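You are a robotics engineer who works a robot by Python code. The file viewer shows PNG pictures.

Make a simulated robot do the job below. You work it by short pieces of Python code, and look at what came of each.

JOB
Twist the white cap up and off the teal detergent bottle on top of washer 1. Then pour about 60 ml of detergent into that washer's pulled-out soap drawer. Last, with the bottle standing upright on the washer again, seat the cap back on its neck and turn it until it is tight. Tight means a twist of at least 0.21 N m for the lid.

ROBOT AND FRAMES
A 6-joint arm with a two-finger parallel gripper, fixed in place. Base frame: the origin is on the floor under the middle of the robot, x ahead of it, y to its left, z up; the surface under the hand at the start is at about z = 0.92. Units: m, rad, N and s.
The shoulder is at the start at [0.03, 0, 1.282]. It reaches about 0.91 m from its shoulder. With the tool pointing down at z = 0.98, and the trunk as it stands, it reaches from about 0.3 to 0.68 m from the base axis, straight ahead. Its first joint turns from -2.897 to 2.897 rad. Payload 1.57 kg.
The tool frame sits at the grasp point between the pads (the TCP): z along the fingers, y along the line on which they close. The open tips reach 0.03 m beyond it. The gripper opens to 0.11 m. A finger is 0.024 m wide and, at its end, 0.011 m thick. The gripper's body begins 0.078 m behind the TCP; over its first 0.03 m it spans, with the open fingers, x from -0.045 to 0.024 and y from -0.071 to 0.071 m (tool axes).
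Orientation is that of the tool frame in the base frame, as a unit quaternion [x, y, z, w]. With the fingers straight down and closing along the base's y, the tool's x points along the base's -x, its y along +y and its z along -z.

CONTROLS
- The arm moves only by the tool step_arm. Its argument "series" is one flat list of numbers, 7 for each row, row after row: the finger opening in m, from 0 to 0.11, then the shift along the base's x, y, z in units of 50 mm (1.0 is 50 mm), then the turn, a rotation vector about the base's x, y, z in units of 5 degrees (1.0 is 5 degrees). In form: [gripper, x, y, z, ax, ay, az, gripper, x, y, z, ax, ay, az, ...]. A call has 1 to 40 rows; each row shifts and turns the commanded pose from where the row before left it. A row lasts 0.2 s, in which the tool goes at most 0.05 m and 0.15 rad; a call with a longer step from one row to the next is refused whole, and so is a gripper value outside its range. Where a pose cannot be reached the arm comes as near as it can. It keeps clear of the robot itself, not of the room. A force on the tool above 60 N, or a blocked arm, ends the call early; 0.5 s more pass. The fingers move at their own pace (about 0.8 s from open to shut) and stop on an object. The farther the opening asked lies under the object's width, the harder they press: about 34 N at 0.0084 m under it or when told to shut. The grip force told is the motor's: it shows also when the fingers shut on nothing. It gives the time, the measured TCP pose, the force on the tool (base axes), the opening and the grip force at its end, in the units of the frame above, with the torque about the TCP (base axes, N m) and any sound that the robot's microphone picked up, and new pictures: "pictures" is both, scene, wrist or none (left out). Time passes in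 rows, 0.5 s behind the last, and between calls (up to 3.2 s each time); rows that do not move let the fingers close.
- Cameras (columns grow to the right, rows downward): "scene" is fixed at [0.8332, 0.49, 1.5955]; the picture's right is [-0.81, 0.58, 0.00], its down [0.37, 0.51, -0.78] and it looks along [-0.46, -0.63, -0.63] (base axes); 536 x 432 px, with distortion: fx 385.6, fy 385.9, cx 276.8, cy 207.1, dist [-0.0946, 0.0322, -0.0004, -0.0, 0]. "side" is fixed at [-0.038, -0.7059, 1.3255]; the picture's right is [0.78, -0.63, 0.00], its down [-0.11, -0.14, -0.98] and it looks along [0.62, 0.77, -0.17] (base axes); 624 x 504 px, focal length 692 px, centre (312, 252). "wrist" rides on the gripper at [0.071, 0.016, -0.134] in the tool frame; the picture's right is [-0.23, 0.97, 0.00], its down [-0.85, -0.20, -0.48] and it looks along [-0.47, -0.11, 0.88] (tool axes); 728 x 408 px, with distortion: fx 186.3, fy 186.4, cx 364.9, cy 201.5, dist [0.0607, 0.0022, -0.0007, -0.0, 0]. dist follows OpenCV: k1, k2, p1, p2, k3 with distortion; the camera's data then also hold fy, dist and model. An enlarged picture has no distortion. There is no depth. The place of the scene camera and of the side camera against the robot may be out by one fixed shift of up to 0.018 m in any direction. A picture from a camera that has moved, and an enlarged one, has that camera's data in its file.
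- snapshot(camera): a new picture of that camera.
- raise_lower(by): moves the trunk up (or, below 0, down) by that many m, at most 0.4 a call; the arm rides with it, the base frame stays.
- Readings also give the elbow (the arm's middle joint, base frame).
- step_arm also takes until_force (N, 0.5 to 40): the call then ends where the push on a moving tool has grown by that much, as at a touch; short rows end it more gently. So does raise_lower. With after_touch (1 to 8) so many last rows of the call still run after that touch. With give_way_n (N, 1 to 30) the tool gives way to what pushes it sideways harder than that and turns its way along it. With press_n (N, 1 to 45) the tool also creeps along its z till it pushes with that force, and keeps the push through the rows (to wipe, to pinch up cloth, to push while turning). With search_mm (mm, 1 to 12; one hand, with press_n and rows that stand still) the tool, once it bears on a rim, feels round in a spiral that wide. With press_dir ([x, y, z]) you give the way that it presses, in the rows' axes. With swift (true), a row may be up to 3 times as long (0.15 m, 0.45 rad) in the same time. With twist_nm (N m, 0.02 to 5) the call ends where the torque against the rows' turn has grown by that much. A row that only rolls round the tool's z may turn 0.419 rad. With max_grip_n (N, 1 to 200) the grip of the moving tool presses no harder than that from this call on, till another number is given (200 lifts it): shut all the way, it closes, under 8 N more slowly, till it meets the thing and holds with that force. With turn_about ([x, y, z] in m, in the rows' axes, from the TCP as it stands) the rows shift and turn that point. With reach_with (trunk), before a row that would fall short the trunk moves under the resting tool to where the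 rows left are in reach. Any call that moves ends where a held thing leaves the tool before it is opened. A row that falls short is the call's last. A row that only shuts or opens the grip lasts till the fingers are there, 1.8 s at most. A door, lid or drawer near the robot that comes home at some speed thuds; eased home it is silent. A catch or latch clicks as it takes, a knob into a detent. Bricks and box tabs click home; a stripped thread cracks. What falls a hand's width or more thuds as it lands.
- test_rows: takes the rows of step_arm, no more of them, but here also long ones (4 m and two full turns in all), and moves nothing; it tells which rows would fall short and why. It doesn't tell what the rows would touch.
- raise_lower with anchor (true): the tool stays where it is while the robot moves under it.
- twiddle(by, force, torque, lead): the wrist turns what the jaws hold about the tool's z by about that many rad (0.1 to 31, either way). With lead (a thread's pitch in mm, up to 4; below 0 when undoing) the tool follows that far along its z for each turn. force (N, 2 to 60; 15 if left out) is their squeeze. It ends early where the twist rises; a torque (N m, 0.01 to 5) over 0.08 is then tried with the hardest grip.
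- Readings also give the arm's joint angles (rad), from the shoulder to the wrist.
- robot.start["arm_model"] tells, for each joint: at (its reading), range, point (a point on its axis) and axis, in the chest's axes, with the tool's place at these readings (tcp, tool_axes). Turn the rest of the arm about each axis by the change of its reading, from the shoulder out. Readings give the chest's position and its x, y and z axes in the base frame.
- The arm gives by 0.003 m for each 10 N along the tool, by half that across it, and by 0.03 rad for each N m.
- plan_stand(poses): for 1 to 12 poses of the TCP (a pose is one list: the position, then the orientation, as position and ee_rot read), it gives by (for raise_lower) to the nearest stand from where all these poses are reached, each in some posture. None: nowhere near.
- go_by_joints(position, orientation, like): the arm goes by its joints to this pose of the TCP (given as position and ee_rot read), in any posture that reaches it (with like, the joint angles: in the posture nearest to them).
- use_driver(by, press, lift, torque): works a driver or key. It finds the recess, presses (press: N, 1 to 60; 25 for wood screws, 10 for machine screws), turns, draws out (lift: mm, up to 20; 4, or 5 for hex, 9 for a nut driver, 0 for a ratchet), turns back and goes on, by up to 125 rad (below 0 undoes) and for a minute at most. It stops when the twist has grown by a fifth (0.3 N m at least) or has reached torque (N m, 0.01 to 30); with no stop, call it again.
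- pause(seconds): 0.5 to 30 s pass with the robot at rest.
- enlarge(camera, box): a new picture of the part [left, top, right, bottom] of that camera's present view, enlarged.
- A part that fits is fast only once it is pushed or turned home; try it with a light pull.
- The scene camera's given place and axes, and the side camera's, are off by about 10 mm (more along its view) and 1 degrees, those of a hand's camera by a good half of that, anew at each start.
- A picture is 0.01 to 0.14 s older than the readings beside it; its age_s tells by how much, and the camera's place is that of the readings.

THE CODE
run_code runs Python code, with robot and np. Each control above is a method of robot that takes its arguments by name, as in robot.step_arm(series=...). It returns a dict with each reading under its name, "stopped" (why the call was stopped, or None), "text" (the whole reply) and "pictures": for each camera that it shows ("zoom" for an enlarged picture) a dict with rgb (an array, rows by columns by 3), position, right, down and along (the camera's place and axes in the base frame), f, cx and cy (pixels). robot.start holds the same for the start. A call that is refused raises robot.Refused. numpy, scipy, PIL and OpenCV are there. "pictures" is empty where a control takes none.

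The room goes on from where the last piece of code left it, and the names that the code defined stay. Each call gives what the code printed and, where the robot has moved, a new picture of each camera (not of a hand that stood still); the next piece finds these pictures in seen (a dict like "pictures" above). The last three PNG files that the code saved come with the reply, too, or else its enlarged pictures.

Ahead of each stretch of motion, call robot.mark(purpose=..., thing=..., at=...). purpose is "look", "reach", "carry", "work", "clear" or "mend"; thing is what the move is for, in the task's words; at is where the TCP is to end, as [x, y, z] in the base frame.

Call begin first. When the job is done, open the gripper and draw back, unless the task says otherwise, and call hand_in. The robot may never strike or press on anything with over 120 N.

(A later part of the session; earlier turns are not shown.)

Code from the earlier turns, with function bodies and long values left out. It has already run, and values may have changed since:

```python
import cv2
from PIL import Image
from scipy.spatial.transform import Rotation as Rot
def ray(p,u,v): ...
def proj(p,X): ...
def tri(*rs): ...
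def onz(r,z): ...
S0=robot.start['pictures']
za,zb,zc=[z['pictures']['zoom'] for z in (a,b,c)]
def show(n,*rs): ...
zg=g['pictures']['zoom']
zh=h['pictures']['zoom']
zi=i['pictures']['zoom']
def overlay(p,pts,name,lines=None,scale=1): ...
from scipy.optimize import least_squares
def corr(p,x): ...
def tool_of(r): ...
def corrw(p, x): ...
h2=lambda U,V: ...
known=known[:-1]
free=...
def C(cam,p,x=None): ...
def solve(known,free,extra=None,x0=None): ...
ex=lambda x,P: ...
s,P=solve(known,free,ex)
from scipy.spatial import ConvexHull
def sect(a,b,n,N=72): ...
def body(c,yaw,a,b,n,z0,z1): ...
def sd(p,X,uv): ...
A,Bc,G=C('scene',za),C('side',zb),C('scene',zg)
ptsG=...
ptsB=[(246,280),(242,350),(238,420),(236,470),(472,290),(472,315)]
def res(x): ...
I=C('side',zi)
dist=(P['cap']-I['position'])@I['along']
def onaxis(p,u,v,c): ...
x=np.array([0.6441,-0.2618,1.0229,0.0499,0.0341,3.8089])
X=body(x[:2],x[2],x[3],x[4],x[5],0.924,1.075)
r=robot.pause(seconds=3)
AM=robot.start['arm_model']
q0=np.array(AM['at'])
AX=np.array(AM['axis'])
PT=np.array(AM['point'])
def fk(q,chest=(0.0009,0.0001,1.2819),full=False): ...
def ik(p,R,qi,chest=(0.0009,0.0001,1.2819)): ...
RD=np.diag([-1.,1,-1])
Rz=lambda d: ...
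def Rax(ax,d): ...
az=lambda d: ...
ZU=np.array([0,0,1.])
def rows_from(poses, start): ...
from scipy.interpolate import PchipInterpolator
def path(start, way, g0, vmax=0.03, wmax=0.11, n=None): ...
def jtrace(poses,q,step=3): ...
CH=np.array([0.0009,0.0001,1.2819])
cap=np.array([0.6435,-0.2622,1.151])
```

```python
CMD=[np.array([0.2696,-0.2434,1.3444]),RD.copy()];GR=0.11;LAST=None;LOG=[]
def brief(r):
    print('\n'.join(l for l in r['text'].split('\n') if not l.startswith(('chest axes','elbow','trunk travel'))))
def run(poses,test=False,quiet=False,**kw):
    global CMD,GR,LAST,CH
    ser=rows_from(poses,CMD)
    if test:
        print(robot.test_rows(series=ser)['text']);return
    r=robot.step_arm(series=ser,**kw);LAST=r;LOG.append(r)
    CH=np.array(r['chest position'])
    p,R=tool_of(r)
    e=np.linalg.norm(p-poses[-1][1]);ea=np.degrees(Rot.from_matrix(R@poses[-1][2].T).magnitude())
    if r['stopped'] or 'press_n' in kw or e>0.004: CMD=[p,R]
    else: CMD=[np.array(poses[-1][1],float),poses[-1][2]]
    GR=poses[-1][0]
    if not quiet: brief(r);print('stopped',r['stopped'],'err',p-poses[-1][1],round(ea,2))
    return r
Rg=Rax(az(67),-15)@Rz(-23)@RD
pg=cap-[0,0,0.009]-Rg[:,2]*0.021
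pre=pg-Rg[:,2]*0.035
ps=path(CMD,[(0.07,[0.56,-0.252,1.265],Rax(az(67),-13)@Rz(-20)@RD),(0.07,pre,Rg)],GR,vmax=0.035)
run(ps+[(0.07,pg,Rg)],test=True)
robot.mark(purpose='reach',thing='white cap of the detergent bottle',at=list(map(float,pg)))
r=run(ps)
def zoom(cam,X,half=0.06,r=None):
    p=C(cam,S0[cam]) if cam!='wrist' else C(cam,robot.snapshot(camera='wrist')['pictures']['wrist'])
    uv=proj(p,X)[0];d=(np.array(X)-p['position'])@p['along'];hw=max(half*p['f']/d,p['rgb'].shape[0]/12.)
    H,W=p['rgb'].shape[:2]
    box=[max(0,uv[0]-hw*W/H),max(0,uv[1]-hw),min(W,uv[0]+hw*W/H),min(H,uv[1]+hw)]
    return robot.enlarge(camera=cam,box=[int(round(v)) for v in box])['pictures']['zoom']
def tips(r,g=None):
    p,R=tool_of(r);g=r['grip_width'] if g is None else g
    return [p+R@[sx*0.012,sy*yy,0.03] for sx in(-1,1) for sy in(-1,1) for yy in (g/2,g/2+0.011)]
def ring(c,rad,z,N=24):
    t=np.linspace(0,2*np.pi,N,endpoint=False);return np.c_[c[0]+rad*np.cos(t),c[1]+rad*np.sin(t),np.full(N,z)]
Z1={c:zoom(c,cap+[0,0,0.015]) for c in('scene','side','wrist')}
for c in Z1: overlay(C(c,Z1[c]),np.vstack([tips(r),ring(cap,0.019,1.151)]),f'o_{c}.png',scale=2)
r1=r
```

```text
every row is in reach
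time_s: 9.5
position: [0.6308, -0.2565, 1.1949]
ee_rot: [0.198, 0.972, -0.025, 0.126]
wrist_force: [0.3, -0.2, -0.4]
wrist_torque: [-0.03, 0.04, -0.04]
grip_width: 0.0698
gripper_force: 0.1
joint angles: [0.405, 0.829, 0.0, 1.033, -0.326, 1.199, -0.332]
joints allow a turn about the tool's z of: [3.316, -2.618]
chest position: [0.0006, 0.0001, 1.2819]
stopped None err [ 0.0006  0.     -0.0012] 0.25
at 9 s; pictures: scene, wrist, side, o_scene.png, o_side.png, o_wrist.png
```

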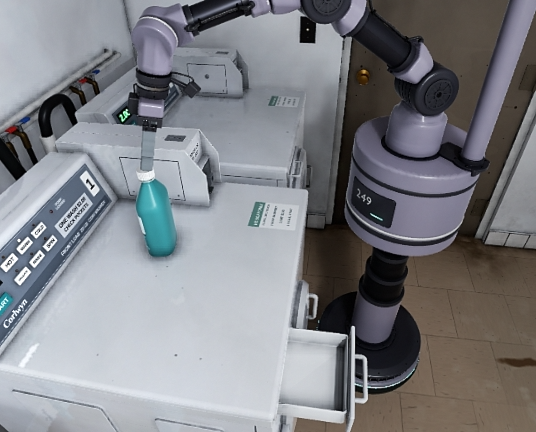

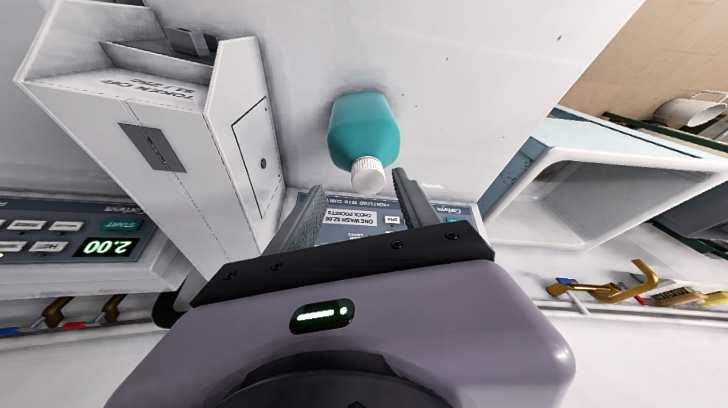

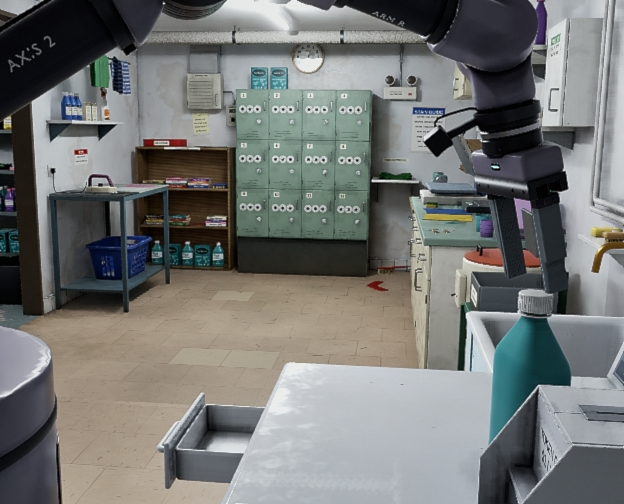

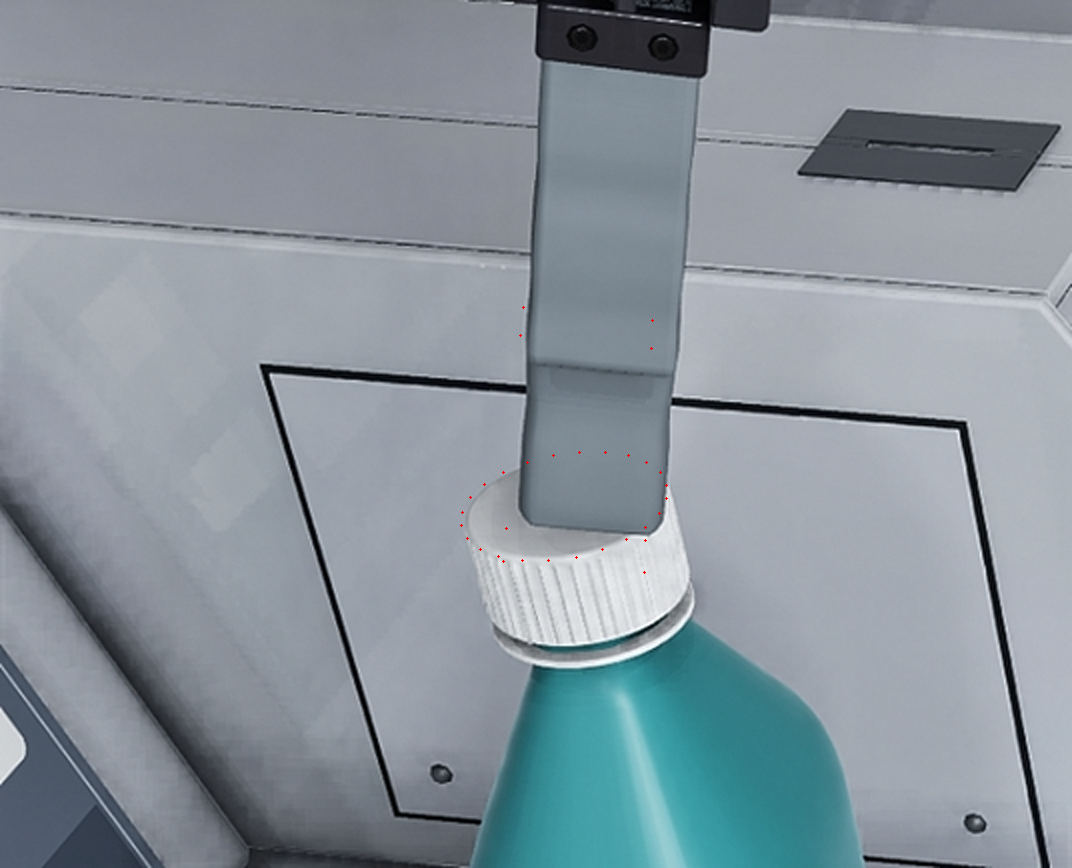

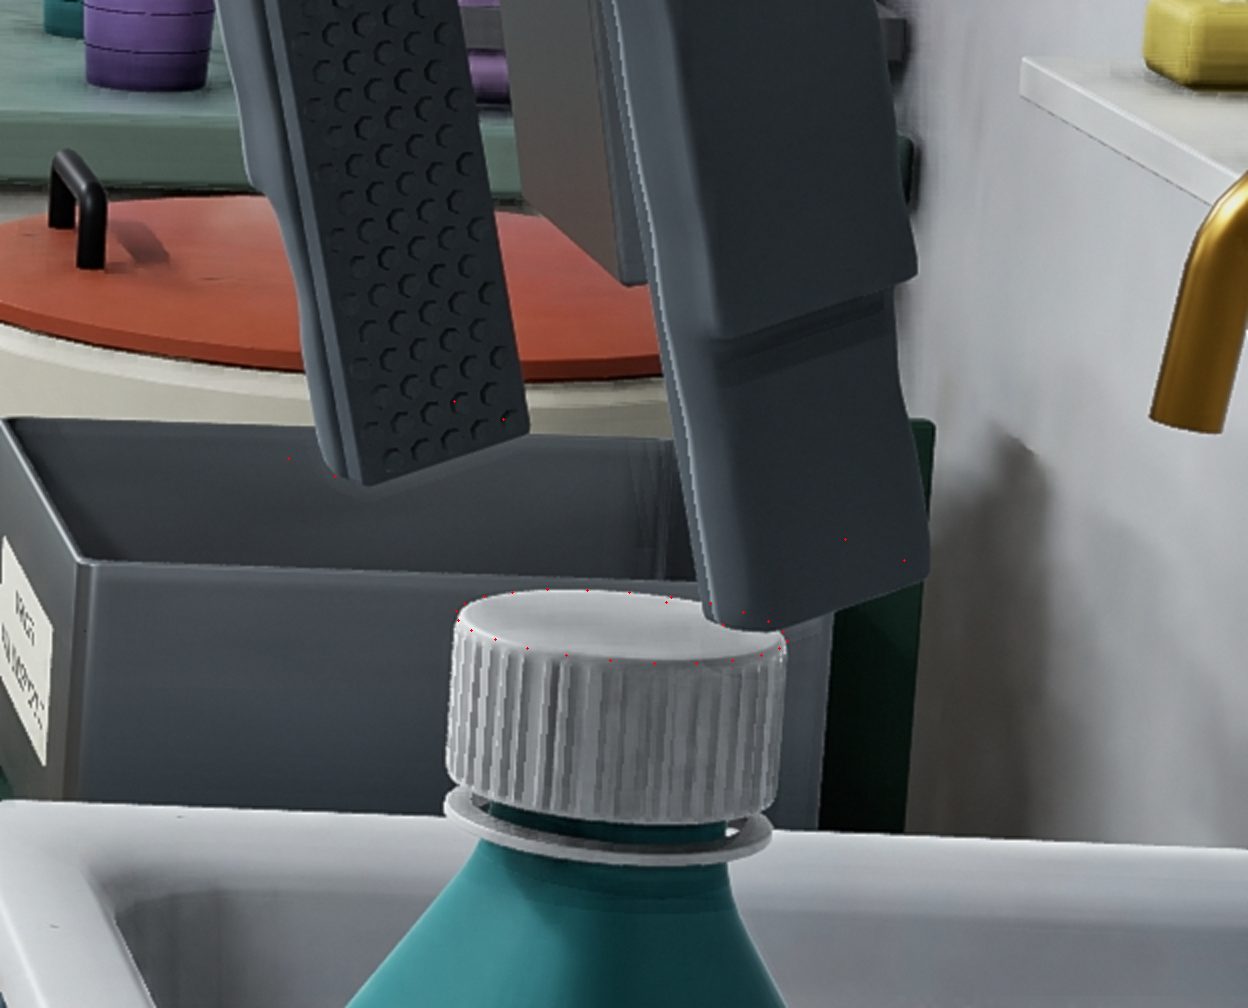

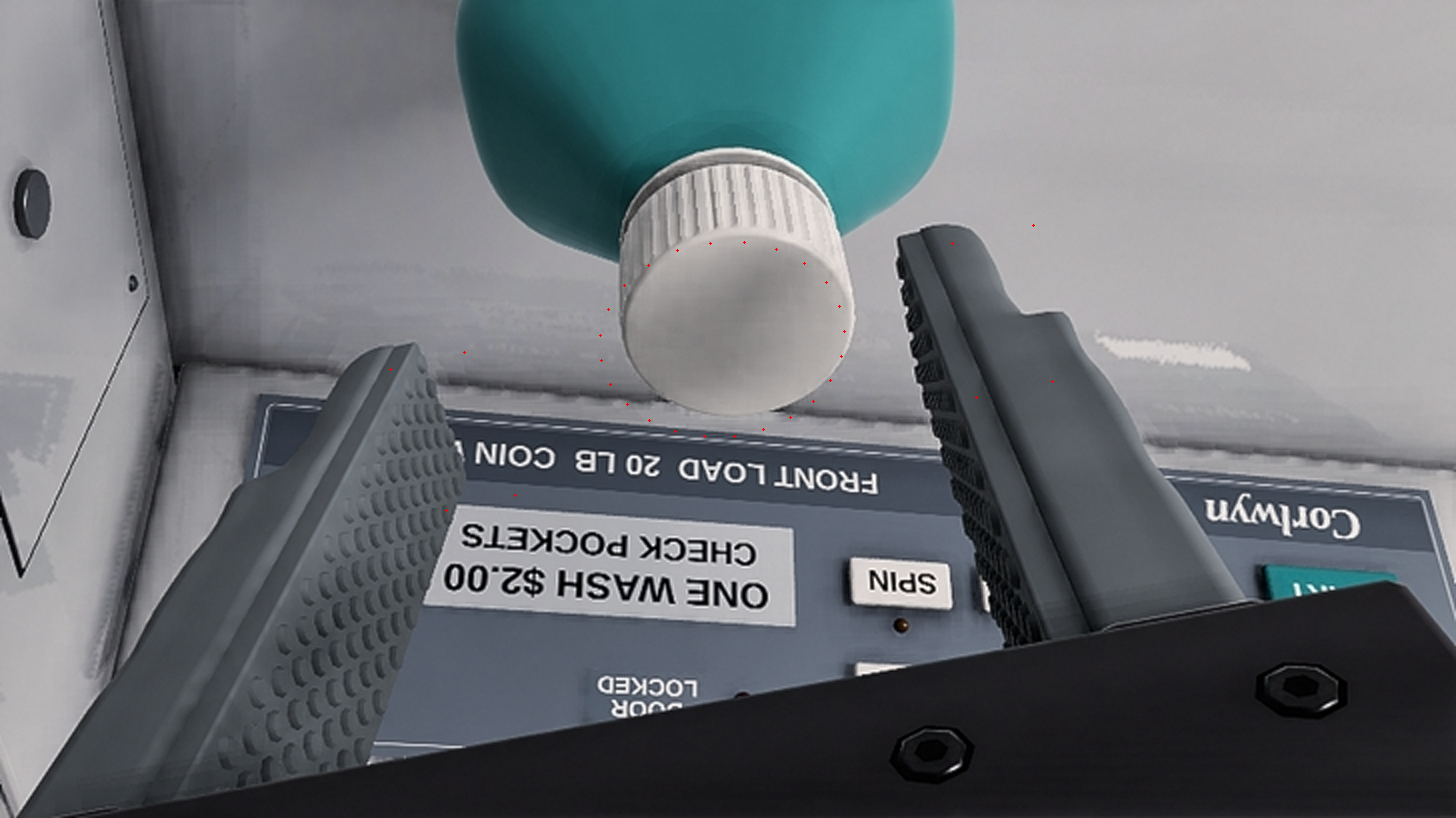

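```python
def tp(r,x,y,z=0.03):
    p,R=tool_of(r);return p+R@[x,y,z]
g=r1['grip_width']/2
known2=known+[('scene',Z1['scene'],h2(520,525),tp(r1,-.012,g+.011)),('scene',Z1['scene'],h2(661,536),tp(r1,.012,g+.011)),
('side',Z1['side'],h2(366,486),tp(r1,.012,g)),('side',Z1['side'],h2(531,431),tp(r1,-.012,g)),('side',Z1['side'],h2(706,622),tp(r1,.012,-g)),('side',Z1['side'],h2(933,578),tp(r1,-.012,-g-.011)),
('wrist',Z1['wrist'],h2(416,343),tp(r1,.012,-g)),('wrist',Z1['wrist'],h2(897,237),tp(r1,.012,g))]
free2=dict(free)
W1=seen['wrist']
free2['cap']=(free['cap'][0]+[('wrist',Z1['wrist'],h2(737,320))],None)
free2['box']=(free['box'][0]+[('wrist',W1,(205,112))],None)
s,P=solve(known2,free2,ex);CX=s.x[:22]
print(s.cost,CX)
for n in P: print(n,P[n])
print(np.round(s.fun,1))
p,R=tool_of(r1);print('cap in tool',R.T@(P['cap']-p))
for c in Z1: overlay(C(c,Z1[c]),np.vstack([tips(r1),ring(P['cap'],0.018,P['cap'][2])]),f'o_{c}.png',scale=2)
```

```text
28.846804224051038 [ 0.0061  0.0091  0.0196 -0.0022  0.005  -0.0111 -0.0042  0.0043  0.0084
 -0.0041 -0.0075  0.0053  0.007  -0.0002 -0.0076  0.0022  0.0068 -0.0028
  0.0007  0.0052  0.0108  0.9201]
cap [ 0.6485 -0.2539  1.1499]
pA [0.3993 0.1964 0.8665]
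pB [0.5448 0.3418 0.8665]
tA [0.418  0.2004 0.852 ]
tB [0.5425 0.3245 0.8513]
box [ 0.5119 -0.3523  1.0995]
s1 [ 0.3569 -0.2568  0.9202]
s2 [ 0.4327 -0.1796  0.9201]
s3 [ 0.2645 -0.1671  0.9201]
s4 [ 0.3424 -0.0888  0.9201]
cL [0.6772 0.2679 0.9167]
[ 0.8  0.6  1.3 -0.7 -0.1 -0.3  0.1  0.6  1.2 -0.2  0.5 -1.  -0.4 -0.7
  0.5  1.8 -0.  -1.9  0.3  1.  -0.4  0.   0.5 -0.5  1.  -0.8 -0.6 -0.6
 -0.4  0.1  0.3 -0.1  1.5  0.6 -1.   0.1 -1.9 -0.1  1.6 -0.2  0.1  0.1
 -0.3  0.3  0.1  0.7  0.9  0.2 -1.5 -1.1  1.6 -0.7  0.6 -0.8 -0.  -0.6
  0.3 -0.5 -1.   1.   0.1  1.3  0.1 -0.1  0.  -0.  -0.6  0.1 -0.5 -0.
 -0.5  0.5 -0.3  0.5  1.  -0.4  0.9 -0.5  0.1  2.  -0.3 -0.2 -0.5  0.6
  0.   0.7 -0.4 -0.1  0.2  0.1  0.2 -0.2 -0.   0.1  0.1  0.  -0.   0.
  0.  -0.9 -0.3  0.6 -0.7 -0.1 -0.8 -0.4 -1.2 -0.2  0.4  1.4 -0.7 -0.1
  0.7]
cap in tool [-0.0033  0.0093  0.0474]
at 9 s; pictures: o_scene.png, o_side.png, o_wrist.png
```

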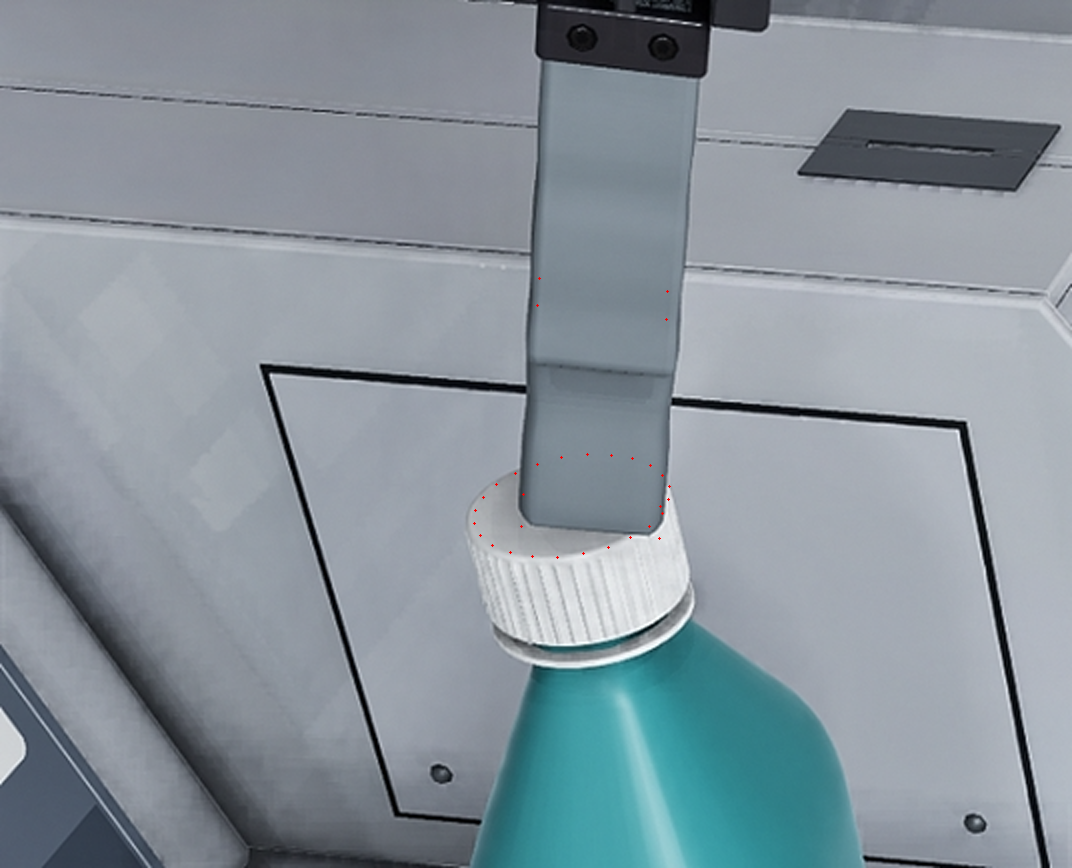

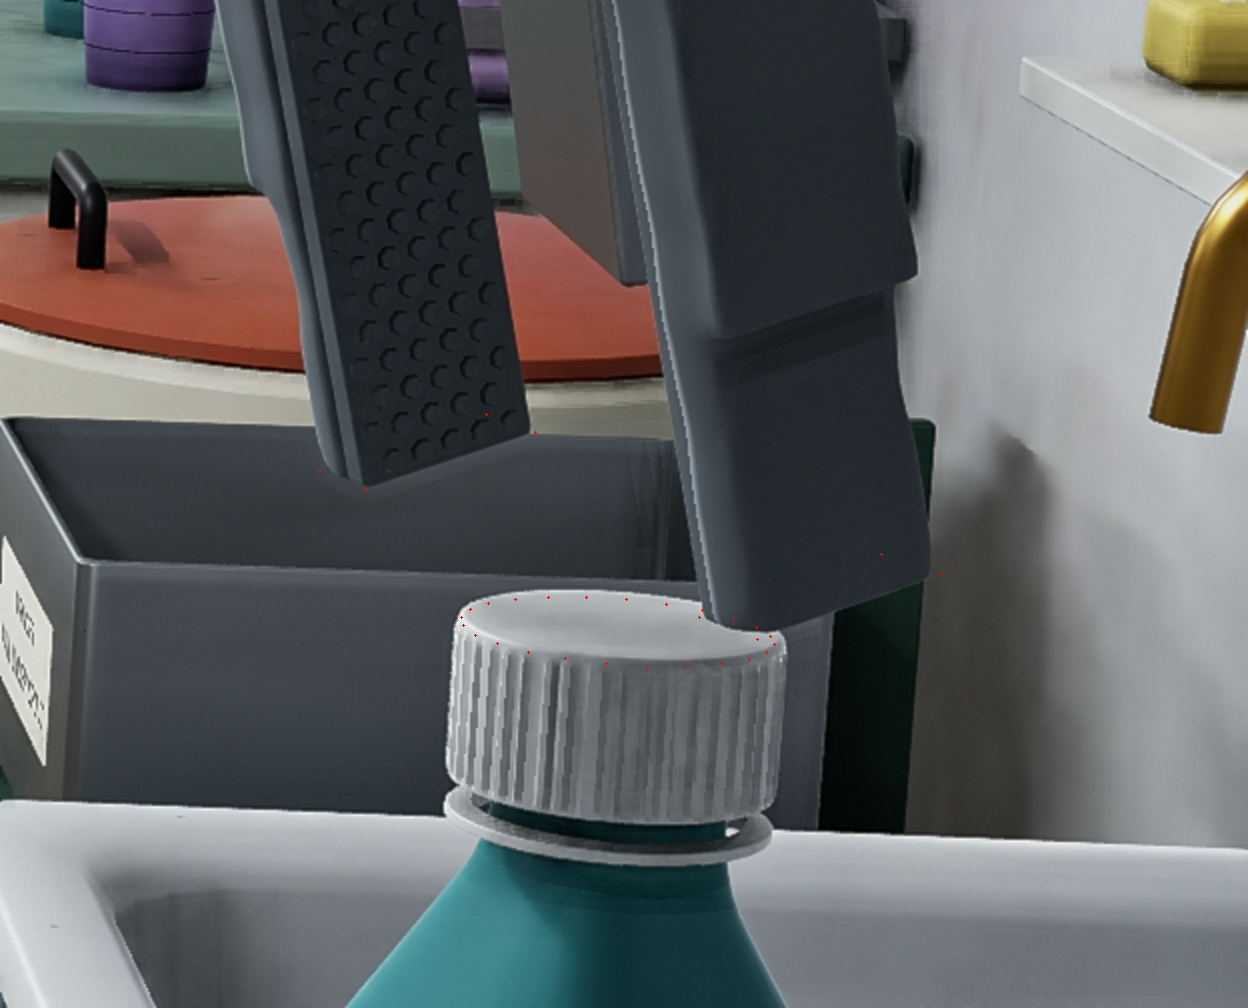

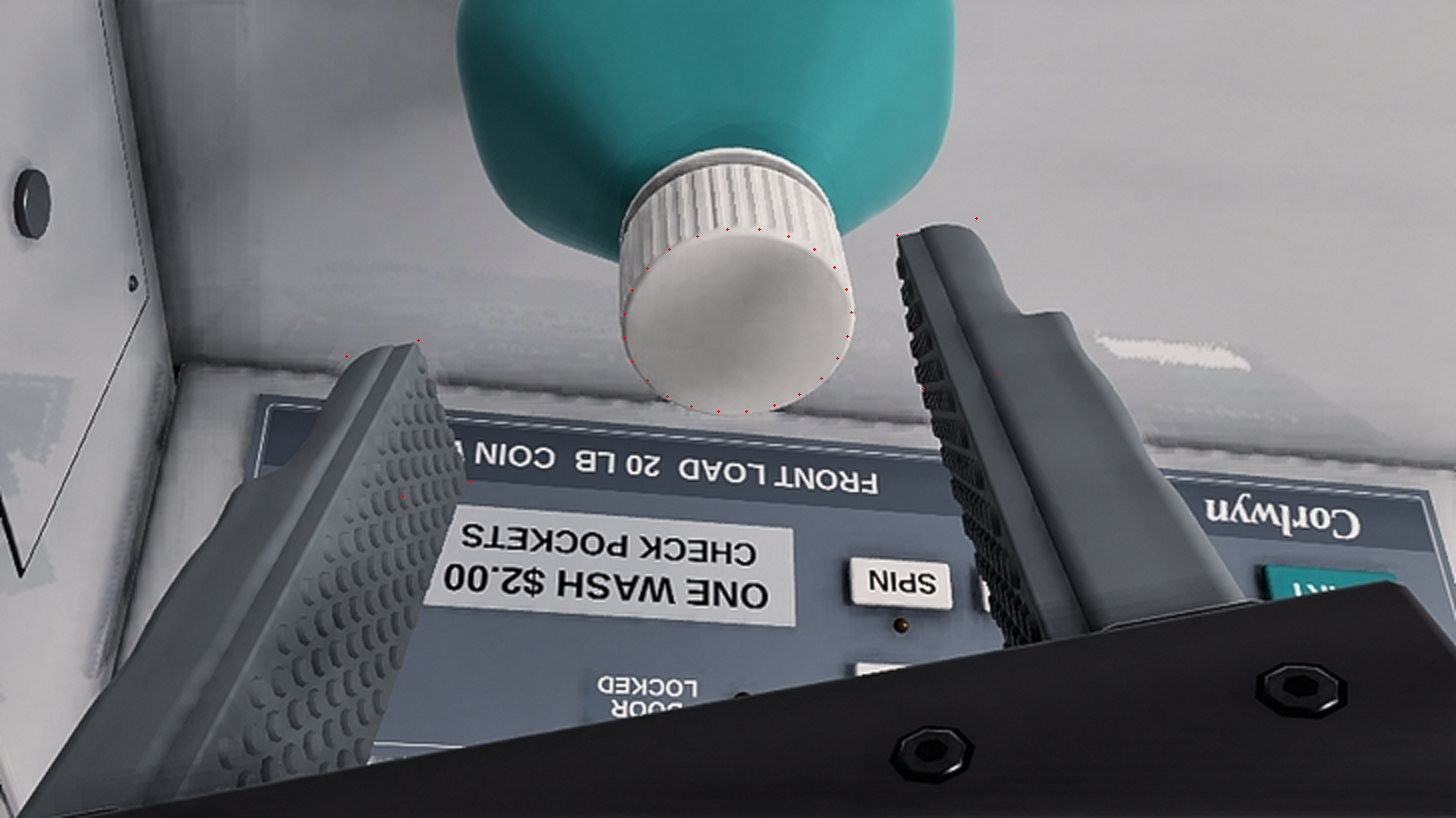

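```python
U=az(45);Wd=az(-45)
for n in P: print(n,round(P[n]@U,3),round(P[n]@Wd,3),round(P[n][2],3))
def Rside(a): z=az(a);x=ZU;return np.stack([x,np.cross(z,x),z],1)
qn=np.array(r1['joint angles'])
B=np.array([0.55,-0.10,0])
cs=B-0.17*az(55)+[0,0,0.955]
print(cs)
st=[cs,Rz(-35)@RD];q,e=ik(*st,qn);print(q,e)
way=[(0.11,cs+[-0.02,0.02,0.08],Rax(az(55),-25)@Rz(-35)@RD),(0.11,B-0.12*az(-35)+[0,0,1.04],Rax(az(55),-75)@Rz(-35)@RD),(0.11,B+[0,0,1.0],Rside(-35))]
print(Rax(az(55),-90)@Rz(-35)@RD-Rside(-35))
q=jtrace(path(st,way,0.05),q)
st=[B+[0,0,1.0],Rside(-35)]
def pourpose(th,mouth,a=-45,L=0.147):
    R=Rax(az(a),-th)@Rside(a);return np.array(mouth)-R[:,0]*L,R
for th in (0,40,80,100):
    p,R=pourpose(th,0.52*U+0.225*Wd+[0,0,0.97 if th>0 else 1.17]);q,e=ik(p,R,q);print(th,p,R[:,0],q,e)
    print(robot.plan_stand(poses=[list(map(float,np.r_[p,Rot.from_matrix(R).as_quat()]))])['text'])
```

```text
cap 0.279 0.638 1.15
pA 0.421 0.144 0.866
pB 0.627 0.144 0.867
tA 0.437 0.154 0.852
tB 0.613 0.154 0.851
box 0.113 0.611 1.1
s1 0.071 0.434 0.92
s2 0.179 0.433 0.92
s3 0.069 0.305 0.92
s4 0.179 0.305 0.92
cL 0.668 0.289 0.917
[ 0.4525 -0.2393  0.955 ]
[ 0.5166  0.935   0.      1.695  -0.1517  0.5931 -0.0574] 5.9785961079121164e-12
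[[-0.      1.1472 -0.    ]
 [-0.      1.6383 -0.    ]
 [-2.     -0.     -0.    ]]
0 [ 0.4504 -0.2391  0.9625] [ 0.52  0.9   0.    1.74 -0.14  0.54 -0.04] 0.0
3 [ 0.4354 -0.229   1.0214] [ 0.5   0.66  0.    2.08 -0.32  0.13  0.36] 0.0
6 [ 0.4338 -0.1911  1.0369] [ 0.37  0.61  0.    2.38 -2.97  0.54  2.92] 0.0
9 [ 0.4411 -0.0984  1.0392] [-0.06  0.77  0.    2.53 -2.89  1.26  2.91] 0.0
12 [ 0.4504 -0.0328  1.04  ] [-0.41  1.03  0.    2.42 -2.71  1.72  2.88] 0.0
15 [ 0.4586 -0.0312  1.0397] [-0.43  1.07  0.    2.36 -2.65  1.75  2.57] 0.0
18 [ 0.4672 -0.0316  1.0387] [-0.43  1.08  0.    2.3  -2.59  1.73  2.22] 0.0
21 [ 0.4761 -0.0329  1.0369] [-0.43  1.1   0.    2.25 -2.56  1.74  1.86] 0.0
24 [ 0.4855 -0.0354  1.0343] [-0.42  1.13  0.    2.19 -2.56  1.78  1.5 ] 0.0
27 [ 0.4952 -0.0396  1.0308] [-0.41  1.17  0.    2.14 -2.58  1.83  1.14] 0.0
30 [ 0.5054 -0.046   1.0264] [-0.38  1.22  0.    2.09 -2.64  1.89  0.79] 0.0
33 [ 0.5161 -0.055   1.0211] [-0.33  1.26  0.    2.05 -2.73  1.96  0.43] 0.0
36 [ 0.5273 -0.067   1.0148] [-0.27  1.3   0.    2.02 -2.85  2.02  0.08] 0.0
39 [ 0.539  -0.0826  1.0075] [-0.2   1.33  0.    1.99 -2.99  2.08 -0.28] 0.0
42 [ 0.5488 -0.098   1.0008] [-0.13  1.36  0.    1.96 -3.11  2.1  -0.57] 0.0
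43 [ 0.55 -0.1   1.  ] [-0.12  1.36  0.    1.96 -3.12  2.11 -0.6 ] 0.0
0 [0.5268 0.2086 1.023 ] [0. 0. 1.] [-0.8652  1.4076  0.      1.3406 -2.135   1.9546 -1.0303] 1.2690762205912271e-08
by: -0.1
40 [0.46   0.1418 0.8574] [0.4545 0.4545 0.766 ] [-0.8838  1.8074  0.      1.1936 -2.099   1.9305 -1.4637] 6.495709098696078e-10
by: -0.1
80 [0.4244 0.1062 0.9445] [0.6964 0.6964 0.1736] [-0.8977  1.5191  0.      1.7029 -2.0684  1.8983 -1.9259] 1.0498064530107675e-12
by: 0.0
100 [0.4244 0.1062 0.9955] [ 0.6964  0.6964 -0.1736] [-0.8977  1.3711  0.      1.8478 -2.0686  1.8988 -2.2783] 7.353748803240817e-10
by: 0.0
at 9 s; pictures: scene, wrist, side
```

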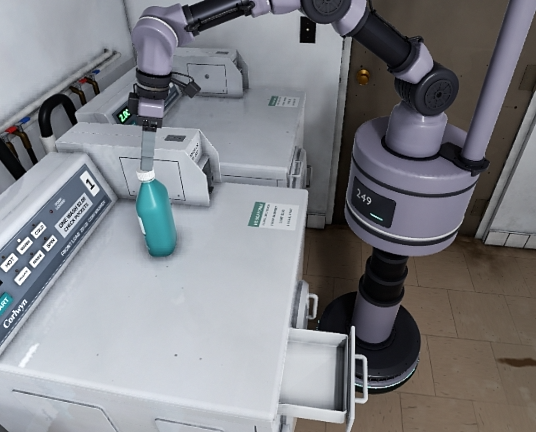

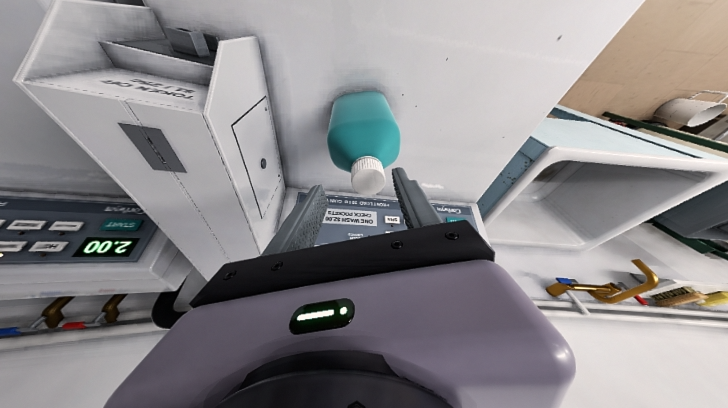

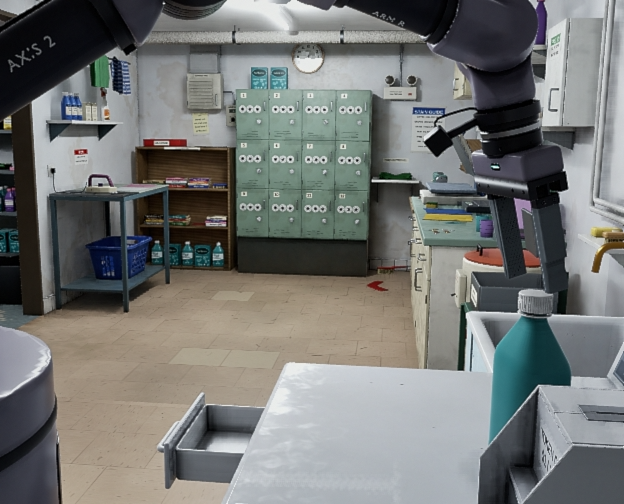

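```python
cap=P['cap'].copy()
pg=cap-[0,0,0.009]-Rg[:,2]*0.020
robot.mark(purpose='reach',thing='white cap of the detergent bottle',at=list(map(float,pg)))
ps=path(CMD,[(0.052,pg,Rg)],GR,vmax=0.012)
r=run(ps+[(0.0,pg,Rg)]*1)
r2=r
Z2={c:zoom(c,cap+[0,0,0.0],0.04) for c in('scene','side','wrist')}
```

```text
time_s: 11.6
position: [0.6421, -0.2522, 1.1604]
ee_rot: [0.199, 0.971, -0.027, 0.129]
wrist_force: [-0.7, -0.7, -0.6]
wrist_torque: [0.05, -0.02, 0.01]
grip_width: 0.0362
gripper_force: 34.0
joint angles: [0.387, 0.888, 0.0, 1.037, -0.309, 1.115, -0.284]
joints allow a turn about the tool's z of: [3.316, -2.618]
chest position: [0.0009, 0.0001, 1.2819]
stopped None err [-0.0016 -0.0003  0.0002] 0.24
at 12 s; pictures: scene, wrist, side, 034_zoom.png, 035_zoom.png, 037_zoom.png
```

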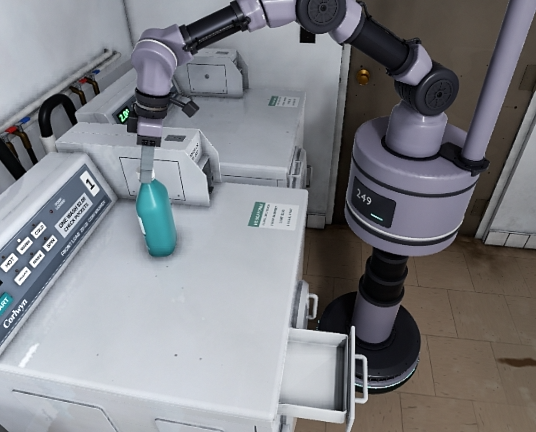

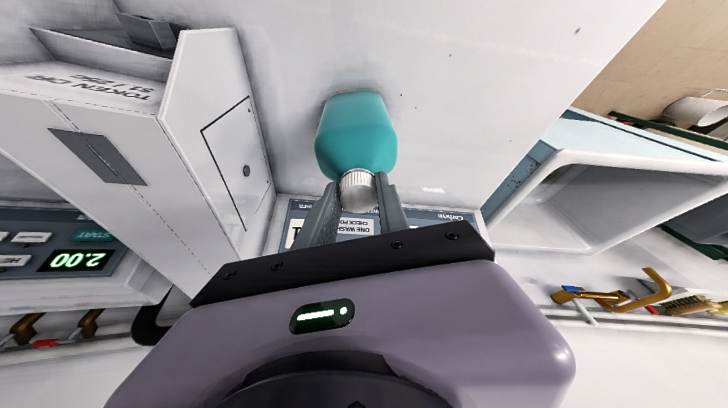

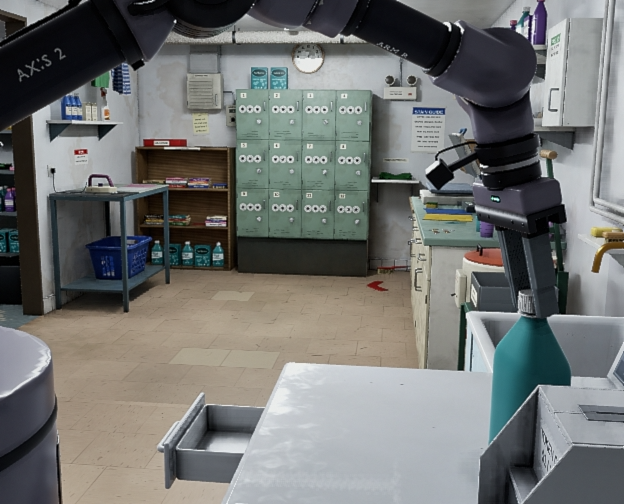

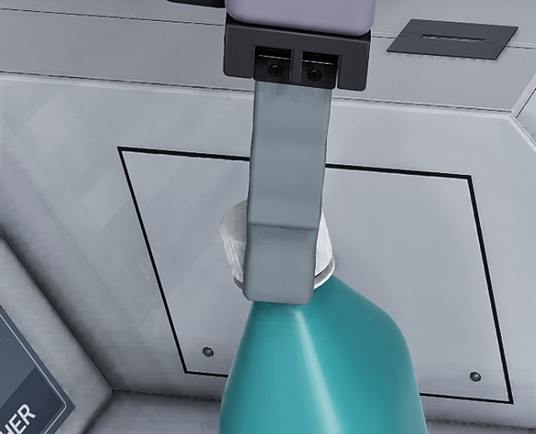

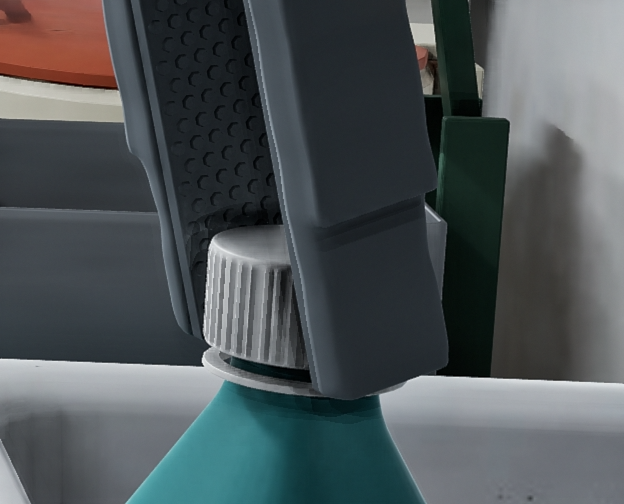

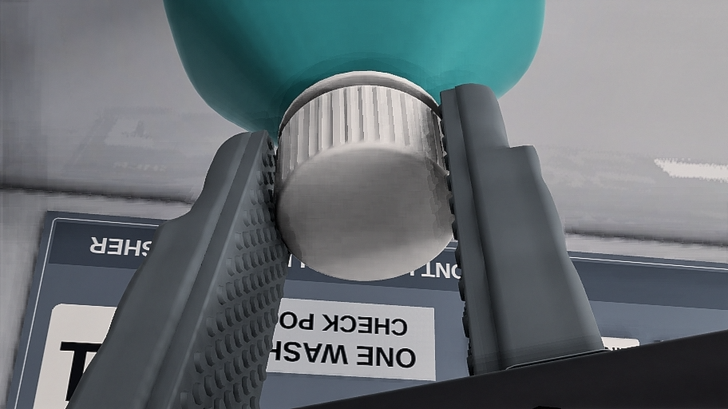

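```python
off=pg-cap
Bt=np.array([0.559,-0.05,cap[2]])
def held(c,yaw): return (0.0,np.array(c)+Rz(yaw)@off,Rz(yaw)@Rg)
way=[held(cap+[-0.002,0.003,0.018],0),held((cap+Bt)/2+[0,0,0.025],-52),held(Bt+[0,0,0.011],-104)]
ps=path(CMD,way,0.0,vmax=0.012,wmax=0.10)
print(len(ps));run(ps,test=True)
robot.mark(purpose='carry',thing='teal detergent bottle',at=list(map(float,held(Bt,-104)[1])))
r=run(ps);r3=r
Z3={c:zoom(c,Bt+[0,0,-0.10],0.15) for c in('scene','side')}
```

```text
23
every row is in reach
time_s: 14.3
position: [0.6142, -0.1781, 1.1836]
ee_rot: [0.517, 0.846, -0.067, 0.112]
wrist_force: [-0.4, -0.2, -0.5]
wrist_torque: [-0.01, 0.01, 0.04]
grip_width: 0.0001
gripper_force: 27.0
joint angles: [0.215, 0.754, 0.0, 1.213, -0.565, 1.196, 0.665]
joints allow a turn about the tool's z of: [2.269, -3.665]
chest position: [0.0005, -0.0011, 1.2827]
stopped in row 12: the held thing left the tool; the commanded pose is now the measured one
stopped stopped in row 12: the held thing left the tool; the commanded pose is now the measured one err [ 0.0521 -0.1322  0.0124] 64.16
at 14 s; pictures: scene, wrist, side, 041_zoom.png, 042_zoom.png
```

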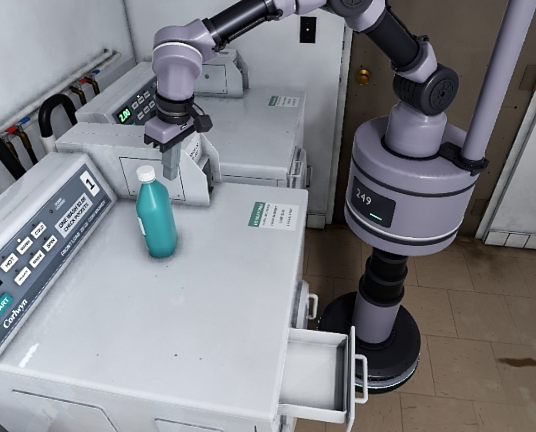

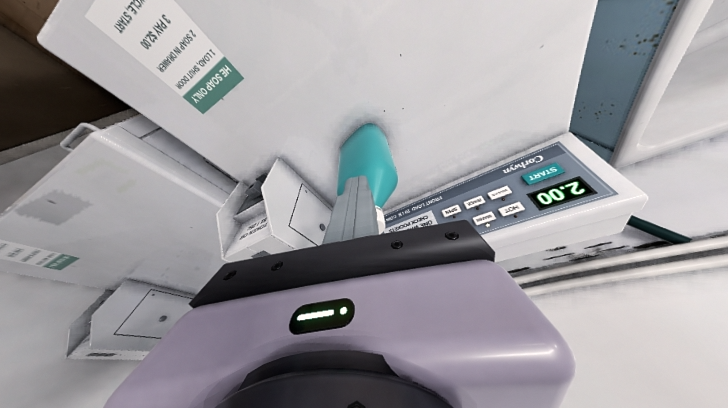

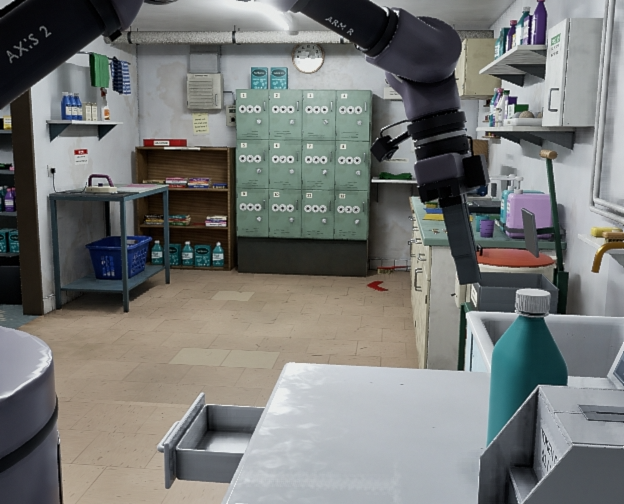

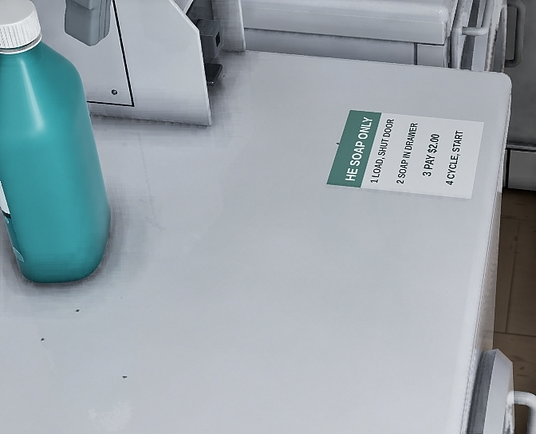

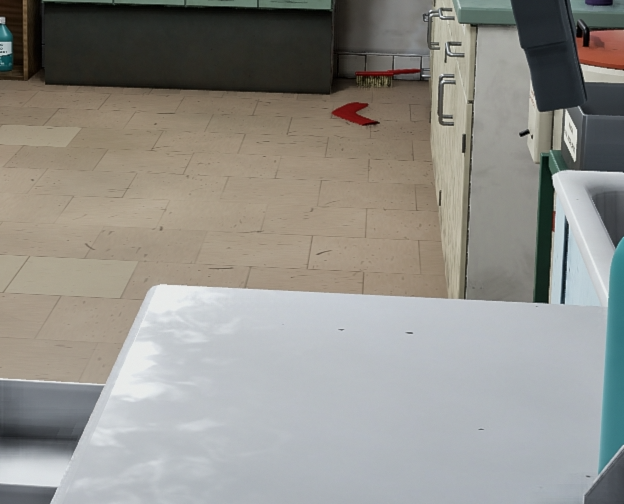

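```python
za2=robot.enlarge(camera='scene',box=[105,150,205,270])['pictures']['zoom']
zb2=robot.enlarge(camera='side',box=[470,275,600,450])['pictures']['zoom']
zw2=robot.enlarge(camera='wrist',box=[290,110,450,240])['pictures']['zoom']
Image.fromarray(np.hstack([za['rgb'],za2['rgb']])).save('a.png')
Image.fromarray(np.hstack([zb['rgb'],zb2['rgb']])).save('b.png')
Image.fromarray(zw2['rgb']).save('c.png')
for k,(g,p,R) in enumerate(ps[:13]): print(k+1,g,p-pg,round(np.degrees(Rot.from_matrix(R@Rg.T).magnitude()),1))
print(r3['text'])
```

```text
1 0.0 [-0.0003  0.0003  0.004 ] 0.0
2 0.0 [-0.0009  0.0012  0.0121] 0.0
3 0.0 [-0.0022  0.0034  0.0182] 0.7
4 0.0 [-0.0046  0.0082  0.0198] 6.3
5 0.0 [-0.0078  0.0159  0.0212] 11.8
6 0.0 [-0.0116  0.0258  0.0223] 17.3
7 0.0 [-0.016   0.0374  0.0232] 22.8
8 0.0 [-0.0208  0.0501  0.0238] 28.4
9 0.0 [-0.0257  0.0635  0.0244] 33.9
10 0.0 [-0.0307  0.077   0.0247] 39.4
11 0.0 [-0.0356  0.0899  0.0249] 44.9
12 0.0 [-0.0401  0.1019  0.025 ] 50.5
13 0.0 [-0.0444  0.1127  0.0249] 56.0
time_s: 14.3
position: [0.6142, -0.1781, 1.1836]
ee_rot: [0.517, 0.846, -0.067, 0.112]
wrist_force: [-0.4, -0.2, -0.5]
wrist_torque: [-0.01, 0.01, 0.04]
grip_width: 0.0001
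gripper_force: 27.0
joint angles: [0.215, 0.754, 0.0, 1.213, -0.565, 1.196, 0.665]
elbow: [0.282, -0.0526, 1.5076]
joints allow a turn about the tool's z of: [2.269, -3.665]
trunk travel left (down, up): [-0.275, 0.315]
chest position: [0.0005, -0.0011, 1.2827]
chest axes: [[1.0, 0.0001, -0.0004], [-0.0001, 1.0, 0.0007], [0.0004, -0.0007, 1.0]]
stopped in row 12: the held thing left the tool; the commanded pose is now the measured one
at 14 s; pictures: a.png, b.png, c.png
```

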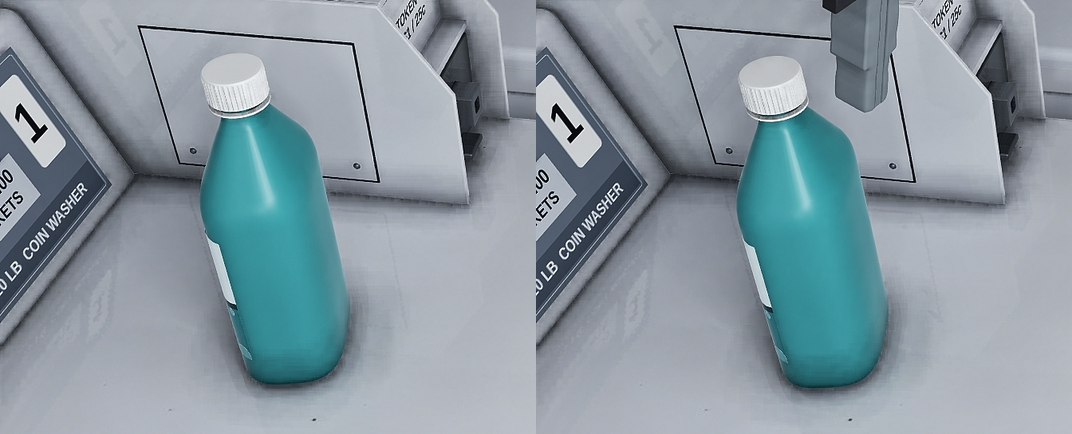

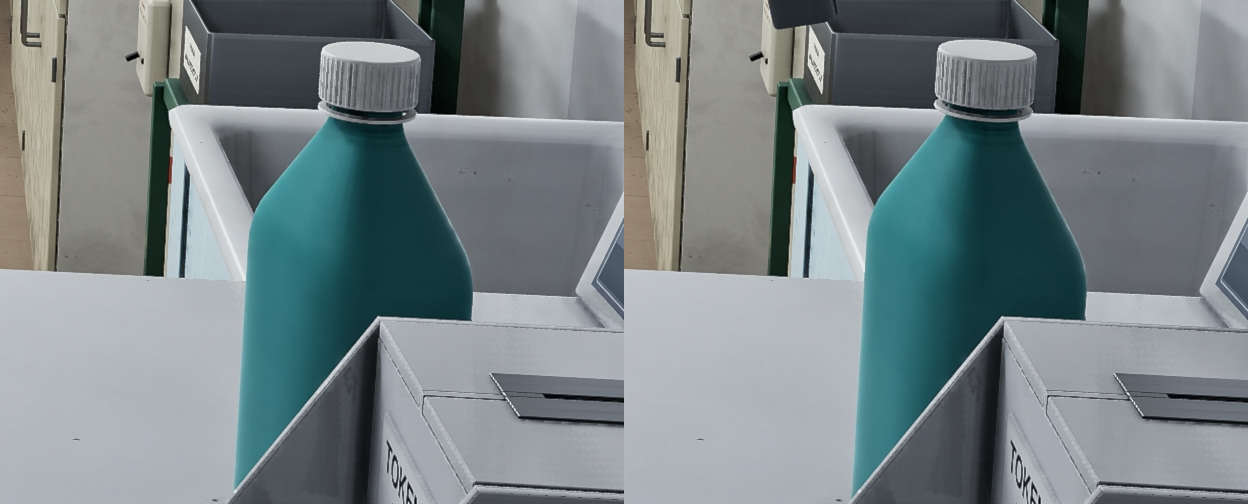

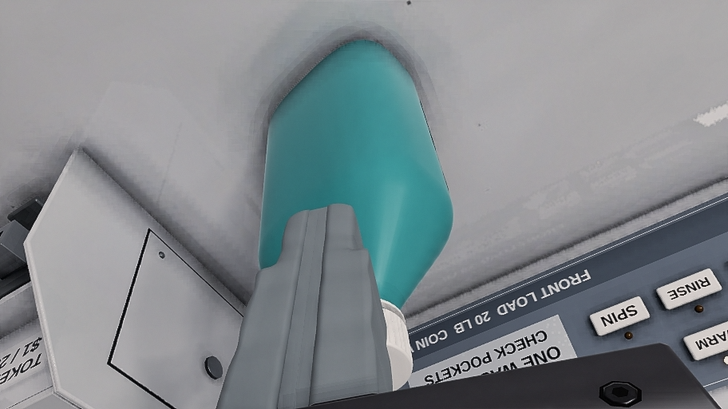

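```python
def match(im0,im1,box,s=25):
    l,t,r_,b_=box;g0=cv2.cvtColor(im0,cv2.COLOR_RGB2GRAY);g1=cv2.cvtColor(im1,cv2.COLOR_RGB2GRAY)
    L,Tt=max(l-s,0),max(t-s,0)
    m=cv2.matchTemplate(g1[Tt:b_+s,L:r_+s],g0[t:b_,l:r_],cv2.TM_CCOEFF_NORMED);y,x=np.unravel_index(m.argmax(),m.shape)
    sub=lambda a,b,c:0.5*(a-c)/(a-2*b+c)
    return np.array([x+L-l+sub(*m[y,x-1:x+2]),y+Tt-t+sub(*m[y-1:y+2,x])]),m.max()
d1,m1=match(za['rgb'],za2['rgb'],(200,52,272,120));d2,m2=match(zb['rgb'],zb2['rgb'],(318,42,422,125))
A,Bc=C('scene',za),C('side',zb)
cap2,e=tri(ray(A,*(proj(A,cap)[0]+d1)),ray(Bc,*(proj(Bc,cap)[0]+d2)));print(d1,m1,d2,m2,cap2,cap2-cap,e)
cap2[2]=cap[2]
pg2=cap2-[0,0,0.012]-Rg[:,2]*0.010
print(pg2,'tips z',(pg2+Rg[:,2]*0.03)[2])
p,R=tool_of(r3)
ps=path(CMD,[(0.058,p+[0.008,-0.02,0.012],Rz(-28)@Rg),(0.058,pg2-Rg[:,2]*0.045,Rg),(0.054,pg2,Rg)],0.04,vmax=0.014,wmax=0.11)
for g,p,R in ps: print(round(g,3),p,round((p+R[:,2]*0.03)[2],4))
run(ps,test=True)
```

```text
[1.6164 3.1687] 0.92805326 [-8.4002 -2.1005] 0.9342074 [ 0.6491 -0.2497  1.1499] [0.0006 0.0042 0.0001] [np.float64(4.4500092010487815e-05), np.float64(4.4500092010456014e-05)]
[ 0.6467 -0.2487  1.1475] tips z 1.1185687528886592
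0.043 [ 0.6154 -0.1809  1.1859] 1.1569
0.048 [ 0.6177 -0.1865  1.1904] 1.1614
0.055 [ 0.621  -0.1948  1.1951] 1.1661
0.058 [ 0.6243 -0.205   1.1955] 1.1665
0.058 [ 0.6272 -0.2167  1.195 ] 1.1661
0.058 [ 0.63   -0.2282  1.1942] 1.1652
0.058 [ 0.6326 -0.2378  1.193 ] 1.164
0.058 [ 0.6354 -0.2436  1.1914] 1.1624
0.057 [ 0.6384 -0.2458  1.1868] 1.1578
0.056 [ 0.6414 -0.2474  1.1754] 1.1464
0.055 [ 0.644  -0.2484  1.1622] 1.1332
0.054 [ 0.6458 -0.2487  1.1525] 1.1235
0.054 [ 0.6467 -0.2487  1.1475] 1.1186
every row is in reach
at 14 s; pictures: scene, wrist, side
```

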